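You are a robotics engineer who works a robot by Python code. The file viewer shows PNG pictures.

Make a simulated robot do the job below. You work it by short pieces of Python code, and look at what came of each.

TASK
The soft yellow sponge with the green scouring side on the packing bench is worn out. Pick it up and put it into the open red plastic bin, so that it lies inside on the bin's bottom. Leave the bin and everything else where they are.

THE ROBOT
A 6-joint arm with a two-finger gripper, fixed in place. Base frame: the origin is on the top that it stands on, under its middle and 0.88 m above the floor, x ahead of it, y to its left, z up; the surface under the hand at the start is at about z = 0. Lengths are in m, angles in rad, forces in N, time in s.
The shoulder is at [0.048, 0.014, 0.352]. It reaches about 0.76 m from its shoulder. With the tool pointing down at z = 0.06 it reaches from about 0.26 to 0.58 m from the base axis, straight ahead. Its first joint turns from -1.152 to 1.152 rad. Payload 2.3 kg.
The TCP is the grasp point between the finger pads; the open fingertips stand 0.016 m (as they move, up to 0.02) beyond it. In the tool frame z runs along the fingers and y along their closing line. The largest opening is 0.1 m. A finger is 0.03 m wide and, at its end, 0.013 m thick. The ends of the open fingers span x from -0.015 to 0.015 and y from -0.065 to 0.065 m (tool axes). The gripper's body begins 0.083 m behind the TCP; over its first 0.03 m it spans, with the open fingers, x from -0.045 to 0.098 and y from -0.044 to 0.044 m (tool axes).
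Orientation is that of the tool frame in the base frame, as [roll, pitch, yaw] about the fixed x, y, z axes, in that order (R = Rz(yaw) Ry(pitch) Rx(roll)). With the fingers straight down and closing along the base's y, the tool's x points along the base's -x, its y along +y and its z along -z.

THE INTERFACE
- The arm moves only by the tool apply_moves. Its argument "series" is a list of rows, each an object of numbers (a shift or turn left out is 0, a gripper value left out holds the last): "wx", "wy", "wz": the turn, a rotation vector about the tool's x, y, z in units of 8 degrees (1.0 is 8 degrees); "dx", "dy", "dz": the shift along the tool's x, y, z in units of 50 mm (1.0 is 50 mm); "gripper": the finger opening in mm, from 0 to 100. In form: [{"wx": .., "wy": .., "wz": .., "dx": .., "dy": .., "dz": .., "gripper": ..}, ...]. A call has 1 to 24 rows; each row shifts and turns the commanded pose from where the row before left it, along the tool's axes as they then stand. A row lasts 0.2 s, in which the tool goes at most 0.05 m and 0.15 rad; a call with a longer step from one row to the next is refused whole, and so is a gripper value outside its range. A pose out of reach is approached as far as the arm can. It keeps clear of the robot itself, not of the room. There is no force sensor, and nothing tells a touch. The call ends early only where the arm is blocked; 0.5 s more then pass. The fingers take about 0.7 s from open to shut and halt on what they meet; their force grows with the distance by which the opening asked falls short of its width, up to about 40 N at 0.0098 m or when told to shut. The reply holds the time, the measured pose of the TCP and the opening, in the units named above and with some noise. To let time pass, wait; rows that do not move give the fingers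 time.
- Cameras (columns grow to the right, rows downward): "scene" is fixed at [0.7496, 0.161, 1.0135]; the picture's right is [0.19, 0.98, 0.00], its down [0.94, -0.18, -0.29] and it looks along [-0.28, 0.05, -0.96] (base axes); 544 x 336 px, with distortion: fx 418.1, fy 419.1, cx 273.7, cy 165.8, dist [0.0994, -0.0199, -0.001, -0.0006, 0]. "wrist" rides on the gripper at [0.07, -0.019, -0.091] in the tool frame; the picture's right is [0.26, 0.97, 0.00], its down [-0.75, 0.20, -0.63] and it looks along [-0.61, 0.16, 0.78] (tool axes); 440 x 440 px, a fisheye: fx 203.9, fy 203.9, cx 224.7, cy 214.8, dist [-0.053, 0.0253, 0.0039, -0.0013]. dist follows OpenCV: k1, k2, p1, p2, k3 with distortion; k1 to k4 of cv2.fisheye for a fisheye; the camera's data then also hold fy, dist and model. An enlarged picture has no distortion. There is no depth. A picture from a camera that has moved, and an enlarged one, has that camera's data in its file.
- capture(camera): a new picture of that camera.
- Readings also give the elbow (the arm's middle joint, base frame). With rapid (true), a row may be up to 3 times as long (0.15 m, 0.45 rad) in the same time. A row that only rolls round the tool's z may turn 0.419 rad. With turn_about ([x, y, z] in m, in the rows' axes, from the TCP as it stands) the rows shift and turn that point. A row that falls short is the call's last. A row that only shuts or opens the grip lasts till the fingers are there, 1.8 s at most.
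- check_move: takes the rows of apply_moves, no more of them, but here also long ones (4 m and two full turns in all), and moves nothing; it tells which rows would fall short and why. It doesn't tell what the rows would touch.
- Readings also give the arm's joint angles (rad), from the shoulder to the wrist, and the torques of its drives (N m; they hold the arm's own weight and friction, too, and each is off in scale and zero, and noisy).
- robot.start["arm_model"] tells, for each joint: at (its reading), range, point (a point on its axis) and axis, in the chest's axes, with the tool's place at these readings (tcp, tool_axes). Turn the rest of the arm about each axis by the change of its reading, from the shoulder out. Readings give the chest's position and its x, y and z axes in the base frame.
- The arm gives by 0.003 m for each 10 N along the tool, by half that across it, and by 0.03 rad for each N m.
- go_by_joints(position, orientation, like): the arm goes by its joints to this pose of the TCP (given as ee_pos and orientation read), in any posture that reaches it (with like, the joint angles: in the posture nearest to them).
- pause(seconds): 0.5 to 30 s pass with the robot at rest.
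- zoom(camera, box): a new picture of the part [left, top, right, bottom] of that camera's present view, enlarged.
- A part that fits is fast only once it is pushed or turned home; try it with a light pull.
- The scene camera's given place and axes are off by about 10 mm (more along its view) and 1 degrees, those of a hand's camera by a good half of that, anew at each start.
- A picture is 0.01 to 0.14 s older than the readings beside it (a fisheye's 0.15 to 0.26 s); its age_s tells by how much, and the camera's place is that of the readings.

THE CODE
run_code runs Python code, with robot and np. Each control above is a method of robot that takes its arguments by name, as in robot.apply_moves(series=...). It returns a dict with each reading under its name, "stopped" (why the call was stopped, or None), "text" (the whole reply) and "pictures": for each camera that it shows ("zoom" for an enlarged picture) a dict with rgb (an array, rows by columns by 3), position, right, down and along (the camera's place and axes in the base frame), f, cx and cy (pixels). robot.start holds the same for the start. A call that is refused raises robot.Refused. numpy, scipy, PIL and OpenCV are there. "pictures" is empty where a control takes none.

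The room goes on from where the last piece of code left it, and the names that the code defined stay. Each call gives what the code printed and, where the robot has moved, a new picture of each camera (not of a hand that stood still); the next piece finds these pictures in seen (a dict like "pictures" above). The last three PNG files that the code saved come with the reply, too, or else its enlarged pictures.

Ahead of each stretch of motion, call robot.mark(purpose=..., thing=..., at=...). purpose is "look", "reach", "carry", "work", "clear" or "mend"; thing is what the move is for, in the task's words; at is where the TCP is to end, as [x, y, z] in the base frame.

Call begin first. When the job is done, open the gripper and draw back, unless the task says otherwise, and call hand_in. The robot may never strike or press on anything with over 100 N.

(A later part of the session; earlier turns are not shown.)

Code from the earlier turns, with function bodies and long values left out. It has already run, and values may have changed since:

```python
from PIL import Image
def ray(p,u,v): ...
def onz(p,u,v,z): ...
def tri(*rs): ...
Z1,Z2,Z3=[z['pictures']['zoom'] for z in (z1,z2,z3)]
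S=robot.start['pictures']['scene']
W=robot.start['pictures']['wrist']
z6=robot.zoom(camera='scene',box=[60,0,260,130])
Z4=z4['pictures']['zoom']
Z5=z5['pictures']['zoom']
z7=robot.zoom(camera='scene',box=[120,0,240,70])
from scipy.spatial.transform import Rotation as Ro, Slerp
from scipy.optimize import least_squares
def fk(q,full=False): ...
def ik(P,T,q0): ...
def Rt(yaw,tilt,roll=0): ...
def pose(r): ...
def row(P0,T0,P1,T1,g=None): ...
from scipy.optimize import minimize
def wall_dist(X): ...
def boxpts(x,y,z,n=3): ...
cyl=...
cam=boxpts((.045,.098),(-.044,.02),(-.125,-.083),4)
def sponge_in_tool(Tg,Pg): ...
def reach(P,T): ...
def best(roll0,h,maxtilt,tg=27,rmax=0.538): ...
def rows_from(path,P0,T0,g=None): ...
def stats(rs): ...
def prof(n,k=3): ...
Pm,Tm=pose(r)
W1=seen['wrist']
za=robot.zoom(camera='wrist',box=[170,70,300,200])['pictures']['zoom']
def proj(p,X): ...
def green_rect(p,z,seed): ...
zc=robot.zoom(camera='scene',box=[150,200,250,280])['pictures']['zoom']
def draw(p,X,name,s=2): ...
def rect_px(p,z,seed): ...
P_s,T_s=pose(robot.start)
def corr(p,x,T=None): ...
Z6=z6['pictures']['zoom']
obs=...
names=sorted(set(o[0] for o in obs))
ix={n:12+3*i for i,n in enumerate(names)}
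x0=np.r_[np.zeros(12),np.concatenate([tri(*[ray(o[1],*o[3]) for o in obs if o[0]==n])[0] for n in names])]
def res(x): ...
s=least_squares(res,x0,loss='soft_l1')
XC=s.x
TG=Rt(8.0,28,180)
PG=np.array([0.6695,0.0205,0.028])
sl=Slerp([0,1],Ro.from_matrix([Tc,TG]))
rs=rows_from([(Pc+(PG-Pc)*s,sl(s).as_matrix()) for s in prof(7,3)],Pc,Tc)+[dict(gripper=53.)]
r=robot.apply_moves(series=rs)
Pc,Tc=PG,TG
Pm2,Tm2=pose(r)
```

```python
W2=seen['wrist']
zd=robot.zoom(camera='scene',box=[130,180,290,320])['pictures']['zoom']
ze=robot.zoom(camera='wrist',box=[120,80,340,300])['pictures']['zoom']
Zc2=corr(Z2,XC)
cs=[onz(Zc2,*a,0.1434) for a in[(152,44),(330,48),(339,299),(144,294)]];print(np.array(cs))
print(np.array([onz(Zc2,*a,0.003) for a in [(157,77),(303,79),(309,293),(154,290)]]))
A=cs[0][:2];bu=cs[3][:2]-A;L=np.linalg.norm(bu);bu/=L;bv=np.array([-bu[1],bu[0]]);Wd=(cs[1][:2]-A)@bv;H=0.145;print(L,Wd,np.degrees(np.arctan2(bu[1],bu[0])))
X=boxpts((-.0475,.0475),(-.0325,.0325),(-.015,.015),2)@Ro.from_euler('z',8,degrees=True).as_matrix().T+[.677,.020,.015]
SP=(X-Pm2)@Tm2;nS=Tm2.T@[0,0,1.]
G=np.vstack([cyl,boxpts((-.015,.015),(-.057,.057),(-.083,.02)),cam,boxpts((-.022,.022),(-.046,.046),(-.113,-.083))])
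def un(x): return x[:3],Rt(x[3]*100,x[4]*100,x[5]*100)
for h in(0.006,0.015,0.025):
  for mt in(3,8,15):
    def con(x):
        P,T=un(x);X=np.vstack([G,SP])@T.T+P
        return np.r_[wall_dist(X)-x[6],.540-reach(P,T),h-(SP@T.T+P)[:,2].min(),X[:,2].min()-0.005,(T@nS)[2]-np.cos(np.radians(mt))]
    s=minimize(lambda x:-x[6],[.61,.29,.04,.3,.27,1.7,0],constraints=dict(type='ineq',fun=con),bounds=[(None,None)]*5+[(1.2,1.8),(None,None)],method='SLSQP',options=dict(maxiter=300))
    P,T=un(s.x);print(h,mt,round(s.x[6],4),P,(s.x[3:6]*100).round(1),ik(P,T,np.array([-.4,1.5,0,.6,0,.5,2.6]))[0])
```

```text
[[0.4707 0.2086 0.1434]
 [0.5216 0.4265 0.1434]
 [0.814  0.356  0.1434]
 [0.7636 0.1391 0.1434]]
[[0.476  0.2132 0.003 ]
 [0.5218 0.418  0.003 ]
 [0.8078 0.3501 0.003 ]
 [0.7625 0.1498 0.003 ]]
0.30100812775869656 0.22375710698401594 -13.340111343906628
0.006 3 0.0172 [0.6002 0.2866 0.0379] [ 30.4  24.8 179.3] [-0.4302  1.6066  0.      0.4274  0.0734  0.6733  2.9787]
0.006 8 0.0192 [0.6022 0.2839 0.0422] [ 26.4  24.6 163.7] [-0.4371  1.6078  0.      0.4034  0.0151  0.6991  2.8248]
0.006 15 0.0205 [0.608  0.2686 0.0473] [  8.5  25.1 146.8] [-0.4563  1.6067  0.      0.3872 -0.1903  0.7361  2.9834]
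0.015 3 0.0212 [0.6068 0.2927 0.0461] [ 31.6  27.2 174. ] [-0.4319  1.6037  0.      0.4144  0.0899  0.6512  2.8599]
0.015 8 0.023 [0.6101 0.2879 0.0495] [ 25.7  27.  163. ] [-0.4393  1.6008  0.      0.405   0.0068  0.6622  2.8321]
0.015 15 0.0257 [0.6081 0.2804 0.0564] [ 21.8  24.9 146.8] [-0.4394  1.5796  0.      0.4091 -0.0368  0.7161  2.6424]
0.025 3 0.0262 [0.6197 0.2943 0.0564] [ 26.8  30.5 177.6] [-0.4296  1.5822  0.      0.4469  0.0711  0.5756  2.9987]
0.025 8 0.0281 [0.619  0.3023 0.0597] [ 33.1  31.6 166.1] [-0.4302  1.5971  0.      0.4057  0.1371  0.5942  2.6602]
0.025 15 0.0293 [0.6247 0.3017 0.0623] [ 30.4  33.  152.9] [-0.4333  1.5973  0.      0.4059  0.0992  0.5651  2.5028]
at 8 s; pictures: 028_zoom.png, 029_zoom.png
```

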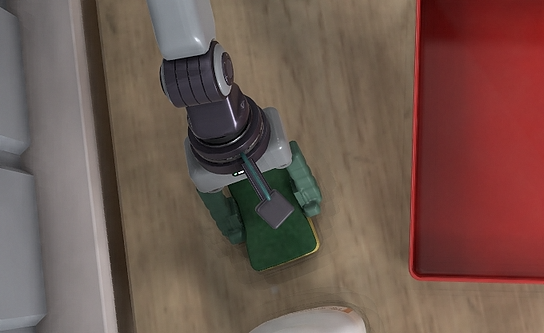

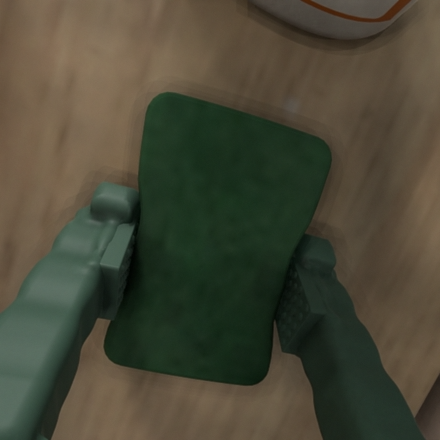

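```python
from scipy.interpolate import CubicSpline,BSpline
def wall_abs(X):
    u=(X[:,:2]-A)@bu;v=(X[:,:2]-A)@bv
    ins=np.minimum(np.minimum(u,L-u),np.minimum(v,Wd-v))
    out=np.hypot(np.maximum(np.maximum(-u,u-L),0),np.maximum(np.maximum(-v,v-Wd),0))
    d=np.where(ins>0,np.maximum(ins-.005,0),out);return np.hypot(d,np.maximum(X[:,2]-H,0))
PR=np.array([0.602,0.286,0.040]);TR=Rt(28,25,170)
SPd=(boxpts((-.0475,.0475),(-.0325,.0325),(-.015,.015),5)@Ro.from_euler('z',8,degrees=True).as_matrix().T+[.677,.020,.015]-Pm2)@Tm2
print('sponge low',(SP@TR.T+PR)[:,2].round(4),wall_dist(np.vstack([G,SP])@TR.T+PR).min(),reach(PR,TR))
def bez(cp,n,k=3):
    cp=np.array(cp);m=len(cp);deg=min(3,m-1);kn=np.r_[np.zeros(deg),np.linspace(0,1,m-deg+1),np.ones(deg)]
    b=BSpline(kn,cp,deg);t=np.linspace(0,1,500);X=b(t);sarc=np.r_[0,np.cumsum(np.linalg.norm(np.diff(X,axis=0),axis=1))]
    ss=prof(n,k);return b(np.interp(ss*sarc[-1],sarc,t)),ss
PA=np.array([0.602,0.286,0.175])
Xs,ss=bez([PG,[.655,.019,.10],[.635,.03,.225],[.615,.17,.24],[.602,.286,.225],PA],19,3)
sm=lambda s:(lambda a:a*a*(3-2*a))(np.clip((s-.1)/.8,0,1))
path=[(X,Rt(8+20*sm(s),28-3*sm(s),180-10*sm(s))) for X,s in zip(Xs,ss)]
q=np.array(r['joint angles'])
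for P,T in path:
    q,e=ik(P,T,q);X=np.vstack([G,SPd])@T.T+P;print(P,round(wall_abs(X).min(),3),round(X[:,0].max(),3),q.round(2),round(e,4))
rs=rows_from(path,Pc,Tc);print(stats(rs),robot.check_move(series=rs)['text'])
print(robot.check_move(series=rs+[row(PA,TR,PR,TR)])['text'])
```

```text
sponge low [0.016  0.0459 0.011  0.0409 0.0109 0.0407 0.0059 0.0358] 0.01721524810824132 0.540062403872518
[0.6678 0.0204 0.0367] 0.076 0.728 [-0.01  1.58  0.    0.52  0.11  0.56  2.93] 0.0002
[0.6643 0.0203 0.0542] 0.077 0.724 [-0.01  1.48  0.    0.67  0.12  0.51  2.92] 0.0
[0.6593 0.0209 0.0805] 0.078 0.719 [-0.01  1.37  0.    0.8   0.13  0.48  2.91] 0.0
[0.6544 0.0227 0.1067] 0.077 0.714 [-0.01  1.28  0.    0.9   0.14  0.48  2.9 ] 0.0
[0.6496 0.0262 0.1328] 0.075 0.71 [-0.02  1.2   0.    0.96  0.14  0.5   2.87] 0.0
[0.6447 0.0322 0.1584] 0.07 0.706 [-0.02  1.13  0.    1.01  0.15  0.53  2.84] 0.0
[0.6398 0.042  0.1827] 0.068 0.702 [-0.04  1.07  0.    1.03  0.16  0.57  2.8 ] 0.0
[0.6347 0.0573 0.2039] 0.062 0.698 [-0.06  1.02  0.    1.05  0.15  0.62  2.78] 0.0
[0.6297 0.0786 0.2192] 0.055 0.694 [-0.09  0.99  0.    1.05  0.15  0.66  2.77] 0.0
[0.6252 0.1033 0.2281] 0.052 0.69 [-0.13  0.97  0.    1.03  0.14  0.69  2.76] 0.0
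[0.6212 0.1294 0.2325] 0.056 0.686 [-0.18  0.97  0.    1.01  0.13  0.71  2.75] 0.0
[0.6176 0.1558 0.2339] 0.058 0.682 [-0.22  0.99  0.    0.98  0.12  0.74  2.75] 0.0
[0.6142 0.1823 0.2336] 0.059 0.679 [-0.26  1.01  0.    0.93  0.11  0.77  2.76] 0.0
[0.611  0.2088 0.2318] 0.059 0.676 [-0.31  1.04  0.    0.88  0.09  0.79  2.78] 0.0
[0.6079 0.235  0.2275] 0.058 0.673 [-0.35  1.08  0.    0.81  0.07  0.82  2.8 ] 0.0
[0.605  0.2599 0.2183] 0.054 0.67 [-0.39  1.13  0.    0.74  0.05  0.84  2.84] 0.0
[0.6028 0.2793 0.2005] 0.051 0.667 [-0.43  1.19  0.    0.68  0.04  0.84  2.88] 0.0
[0.6021 0.2853 0.1839] 0.048 0.667 [-0.43  1.22  0.    0.67  0.03  0.81  2.9 ] 0.0
[0.602 0.286 0.175] 0.047 0.667 [-0.44  1.24  0.    0.67  0.03  0.79  2.9 ] 0.0
(np.float64(0.026739872852526964), np.float64(0.056578114037251784)) every row is in reach
every row is in reach
at 8 s; pictures: scene, wrist
```

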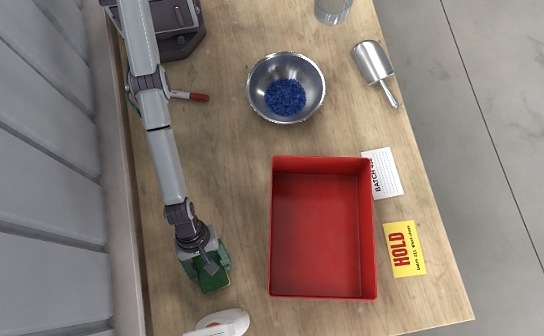

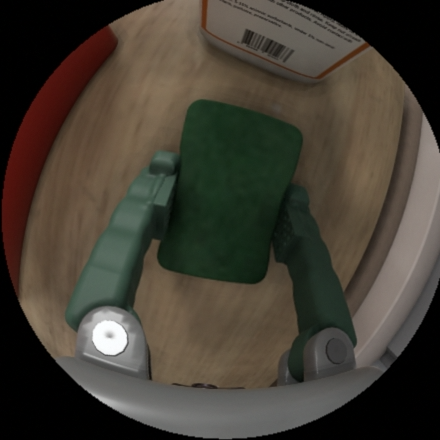

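```python
robot.mark(purpose='carry',thing='sponge',at=[float(v) for v in PR])
r=robot.apply_moves(series=rs);print(r['text'],r['stopped'])
Pc,Tc=path[-1]
Pm3,Tm3=pose(r);print(Pm3-Pc,Ro.from_matrix(Tm3@Tc.T).as_rotvec())
```

```text
t: 11.9
ee_pos: [0.6031, 0.2841, 0.1758]
orientation: [3.061, -0.428, 0.682]
finger_gap: 0.054
joint angles: [-0.435, 1.244, 0.0, 0.654, 0.031, 0.81, 2.896]
joint torques: [-0.49, -11.87, 0.59, -4.46, 0.13, -0.41, 0.12]
elbow: [0.3069, 0.1432, 0.425]
joints allow a turn about the tool's z of: [0.0, -5.76]
chest position: [-0.0006, 0.0, 0.3529]
chest axes: [[1.0, 0.0, 0.0], [0.0, 1.0, 0.0], [0.0, 0.0, 1.0]] None
[ 0.0011 -0.0019  0.0008] [-0.0006  0.0011  0.0012]
at 12 s; pictures: scene, wrist
```

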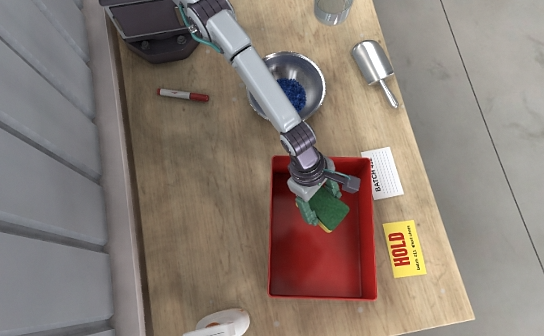

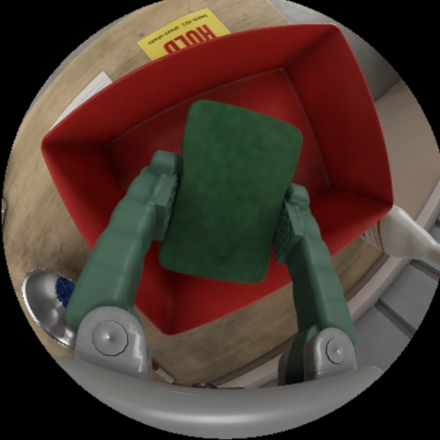

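```python
W3=seen['wrist'];W3c=corr(W3,XC,Tm3)
for n,uv,c in zip('ABCD',[(167,335),(41,150),(337,24),(394,204)],cs): print(n,onz(W3c,*uv,.1434),onz(W3,*uv,.1434),c)
zf=robot.zoom(camera='scene',box=[240,90,400,250])['pictures']['zoom']
q=np.array(r['joint angles'])
for z in np.linspace(.175,.04,6):
    P=np.array([.602,.286,z]);q,e=ik(P,TR,q);_,_,pts=fk(q,True)
    fa=np.linspace(pts[4],pts[5],10)
    print(round(z,3),q.round(2),round(e,4),'hand',wall_abs(np.vstack([G,SPd])@TR.T+P).min().round(3),'forearm axis',wall_abs(fa).min().round(3),pts[5])
circ=np.array([[rr*np.cos(a),rr*np.sin(a),z] for z,rr in[(-.13,.048),(-.213,.05)] for a in np.linspace(0,2*np.pi,24,endpoint=False)])
draw(corr(zf,XC),np.vstack([circ,boxpts((.045,.098),(-.044,.02),(-.125,-.083),2)])@Tm3.T+Pm3,'a.png')
```

```text
A [0.4777 0.2169 0.1434] [0.4746 0.2133 0.1434] [0.4707 0.2086 0.1434]
B [0.5223 0.4123 0.1434] [0.5226 0.4189 0.1434] [0.5216 0.4265 0.1434]
C [0.8078 0.3524 0.1434] [0.8225 0.355  0.1434] [0.814  0.356  0.1434]
D [0.7606 0.1467 0.1434] [0.7727 0.1382 0.1434] [0.7636 0.1391 0.1434]
0.175 [-0.44  1.24  0.    0.67  0.03  0.79  2.9 ] 0.0 hand 0.047 forearm axis 0.226 [0.5226 0.2438 0.3681]
0.148 [-0.44  1.29  0.    0.67  0.03  0.74  2.89] 0.0 hand 0.047 forearm axis 0.2 [0.5226 0.2438 0.3411]
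0.121 [-0.44  1.35  0.    0.65  0.03  0.7   2.89] 0.0 hand 0.043 forearm axis 0.173 [0.5226 0.2438 0.3141]
0.094 [-0.44  1.42  0.    0.61  0.04  0.68  2.89] 0.0 hand 0.03 forearm axis 0.147 [0.5226 0.2438 0.2871]
0.067 [-0.44  1.51  0.    0.53  0.04  0.67  2.89] 0.0001 hand 0.025 forearm axis 0.121 [0.5225 0.2437 0.2601]
0.04 [-0.44  1.61  0.    0.4   0.04  0.69  2.89] 0.0007 hand 0.017 forearm axis 0.095 [0.5217 0.2433 0.233 ]
at 12 s; pictures: a.png
```

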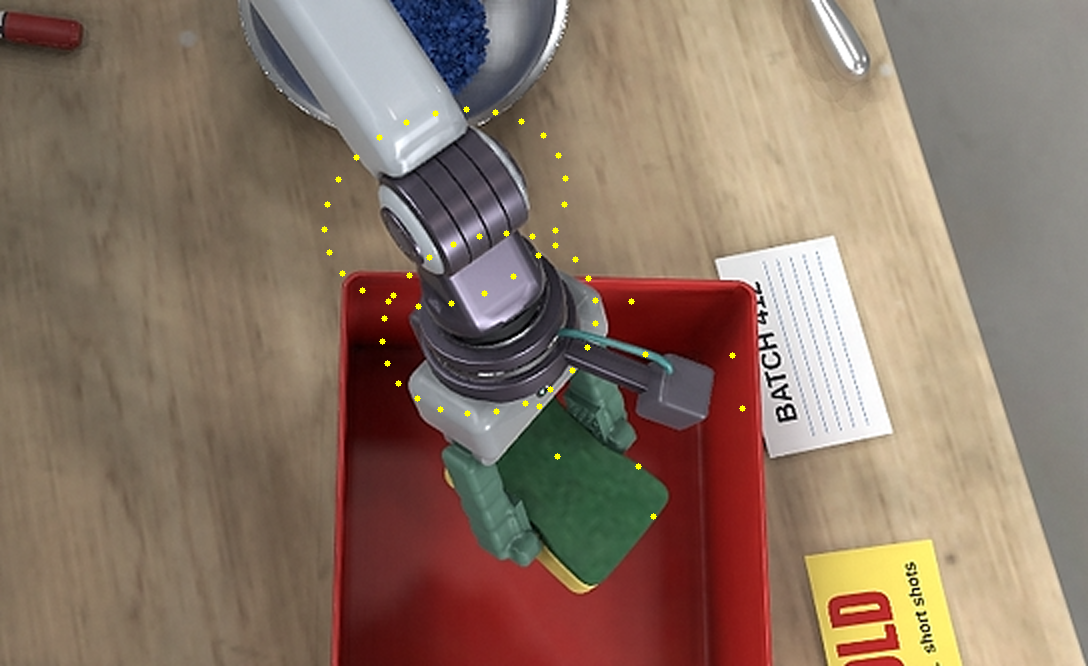

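```python
zg=robot.zoom(camera='wrist',box=[230,20,400,230])['pictures']['zoom']
print(tri(ray(Zc2,309,292),ray(corr(Z4,XC,T_s),172,249),ray(W3c,286,69)))
print(tri(ray(Zc2,154,290),ray(W3c,333,185)))
print(tri(ray(Zc2,303,79),ray(W3c,103,146)))
```

```text
(array([0.8048, 0.3483, 0.0144]), [np.float64(0.0011499872079114308), np.float64(0.003738790821764357), np.float64(0.0032824064803365265)])
(array([0.7617, 0.1493, 0.0158]), [np.float64(0.0009224046069889963), np.float64(0.0009224046069891502)])
(array([ 0.5228,  0.4198, -0.0007]), [np.float64(0.002081001514099021), np.float64(0.0020810015140991433)])
at 12 s; pictures: 036_zoom.png
```

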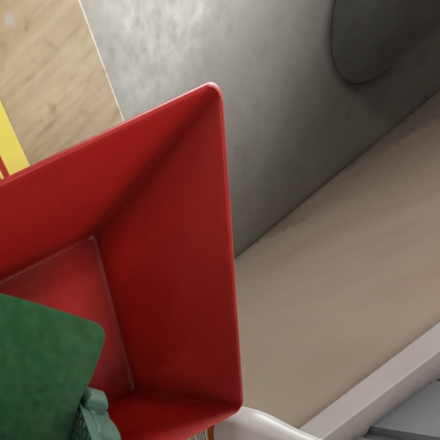

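```python
rs=rows_from([(Pc+(PR-Pc)*s,TR) for s in prof(9,3)],Pc,Tc);print(stats(rs))
robot.mark(purpose='carry',thing='sponge',at=[float(v) for v in PR])
r=robot.apply_moves(series=rs);print(r['text'],r['stopped'])
Pc,Tc=PR,TR
Pm4,Tm4=pose(r);print(Pm4-Pc,Ro.from_matrix(Tm4@Tc.T).as_rotvec())
```

```text
(np.float64(0.019285714285714295), np.float64(0.0))
t: 14.1
ee_pos: [0.602, 0.287, 0.0412]
orientation: [3.061, -0.427, 0.682]
finger_gap: 0.054
joint angles: [-0.436, 1.639, 0.0, 0.339, 0.033, 0.733, 2.894]
joint torques: [0.14, -12.7, 0.64, -3.69, 0.15, -0.59, 0.03]
elbow: [0.3119, 0.1444, 0.3064]
joints allow a turn about the tool's z of: [0.0, -5.76]
chest position: [-0.0006, 0.0, 0.3529]
chest axes: [[1.0, 0.0, 0.0], [0.0, 1.0, 0.0], [0.0, 0.0, 1.0]] None
[0.     0.001  0.0012] [-0.0013  0.0019  0.0012]
at 14 s; pictures: scene, wrist
```

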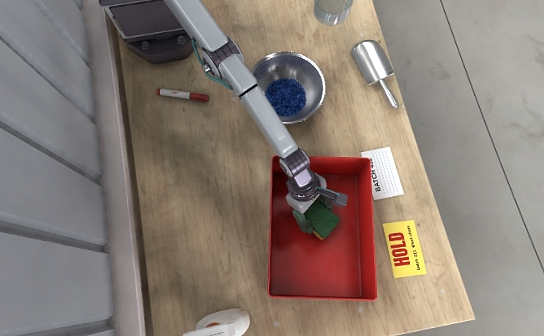

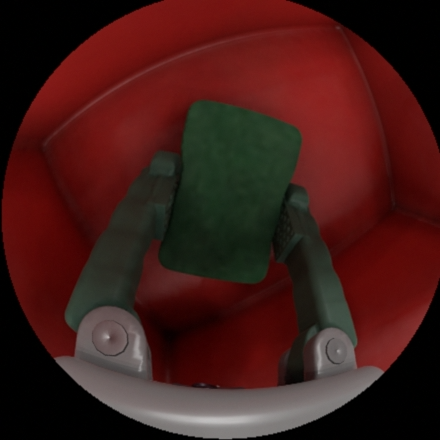

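```python
PE=np.array([0.565,0.267,0.26])
Xs,ss=bez([PR,[.601,.286,.11],[.598,.284,.20],PE],11,3)
path=[(X,TR) for X in Xs]
G2=np.vstack([G,boxpts((-.015,.02),(-.065,.065),(-.04,.02))])
print([round(wall_abs(G2@T.T+P).min(),3) for P,T in [(PR,TR)]+path])
rs=[dict(gripper=90.)]+rows_from(path,Pc,Tc)
ck=robot.check_move(series=rs)['text'];print(stats(rs[1:]),ck)
if 'every row' in ck:
    robot.mark(purpose='clear',thing='sponge',at=[float(v) for v in PE])
    r=robot.apply_moves(series=rs);print(r['text'],r['stopped']);Pc=PE
```

```text
[np.float64(0.017), np.float64(0.019), np.float64(0.023), np.float64(0.027), np.float64(0.032), np.float64(0.036), np.float64(0.041), np.float64(0.045), np.float64(0.055), np.float64(0.07), np.float64(0.082), np.float64(0.088)]
(np.float64(0.025166846005742767), np.float64(0.0)) every row is in reach
t: 17.4
ee_pos: [0.5658, 0.2666, 0.2622]
orientation: [3.06, -0.427, 0.682]
finger_gap: 0.0901
joint angles: [-0.431, 0.904, 0.0, 1.021, 0.033, 0.784, 2.89]
joint torques: [0.12, -10.8, 0.57, -4.34, 0.08, -0.4, 0.07]
elbow: [0.2709, 0.124, 0.5155]
joints allow a turn about the tool's z of: [0.0, -5.76]
chest position: [-0.0006, 0.0, 0.3529]
chest axes: [[1.0, 0.0, 0.0], [0.0, 1.0, 0.0], [0.0, 0.0, 1.0]] None
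at 17 s; pictures: scene, wrist
```

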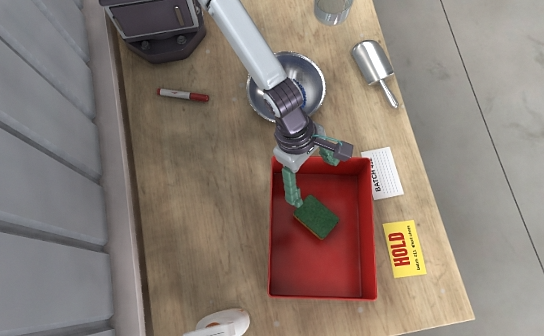

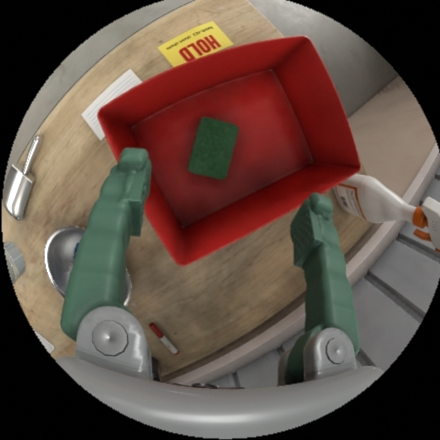

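```python
zh=robot.zoom(camera='scene',box=[240,130,440,320])['pictures']['zoom']
zi=robot.zoom(camera='wrist',box=[160,95,270,205])['pictures']['zoom']
print(green_rect(corr(zi,XC,pose(r)[1]),.034,(215,210)))
a=S['rgb'];b=seen['scene']['rgb']
Image.fromarray(np.vstack([np.hstack([a,b]),np.hstack([Z2['rgb'],zh['rgb']])])).save('a.png');Image.fromarray(zi['rgb']).save('b.png')
```

```text
((608.8063354492188, 287.7677917480469), (95.02439880371094, 64.49517822265625), 36.43202590942383)
at 17 s; pictures: a.png, b.png
```

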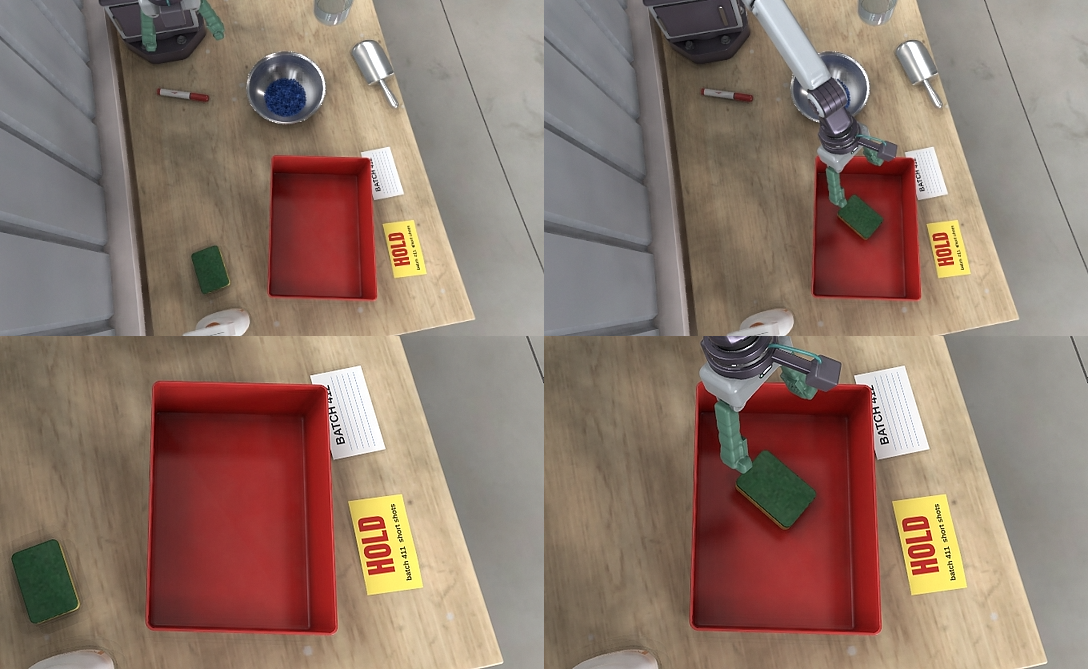

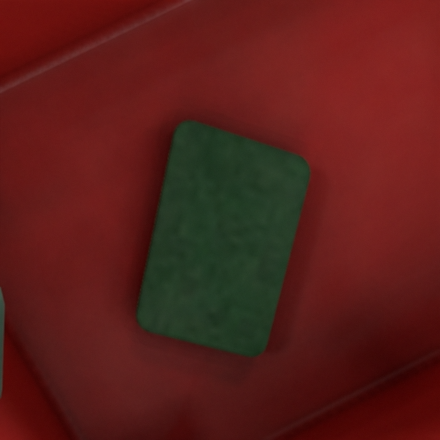

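Request:
hand_in()

```text
Handed in.
```

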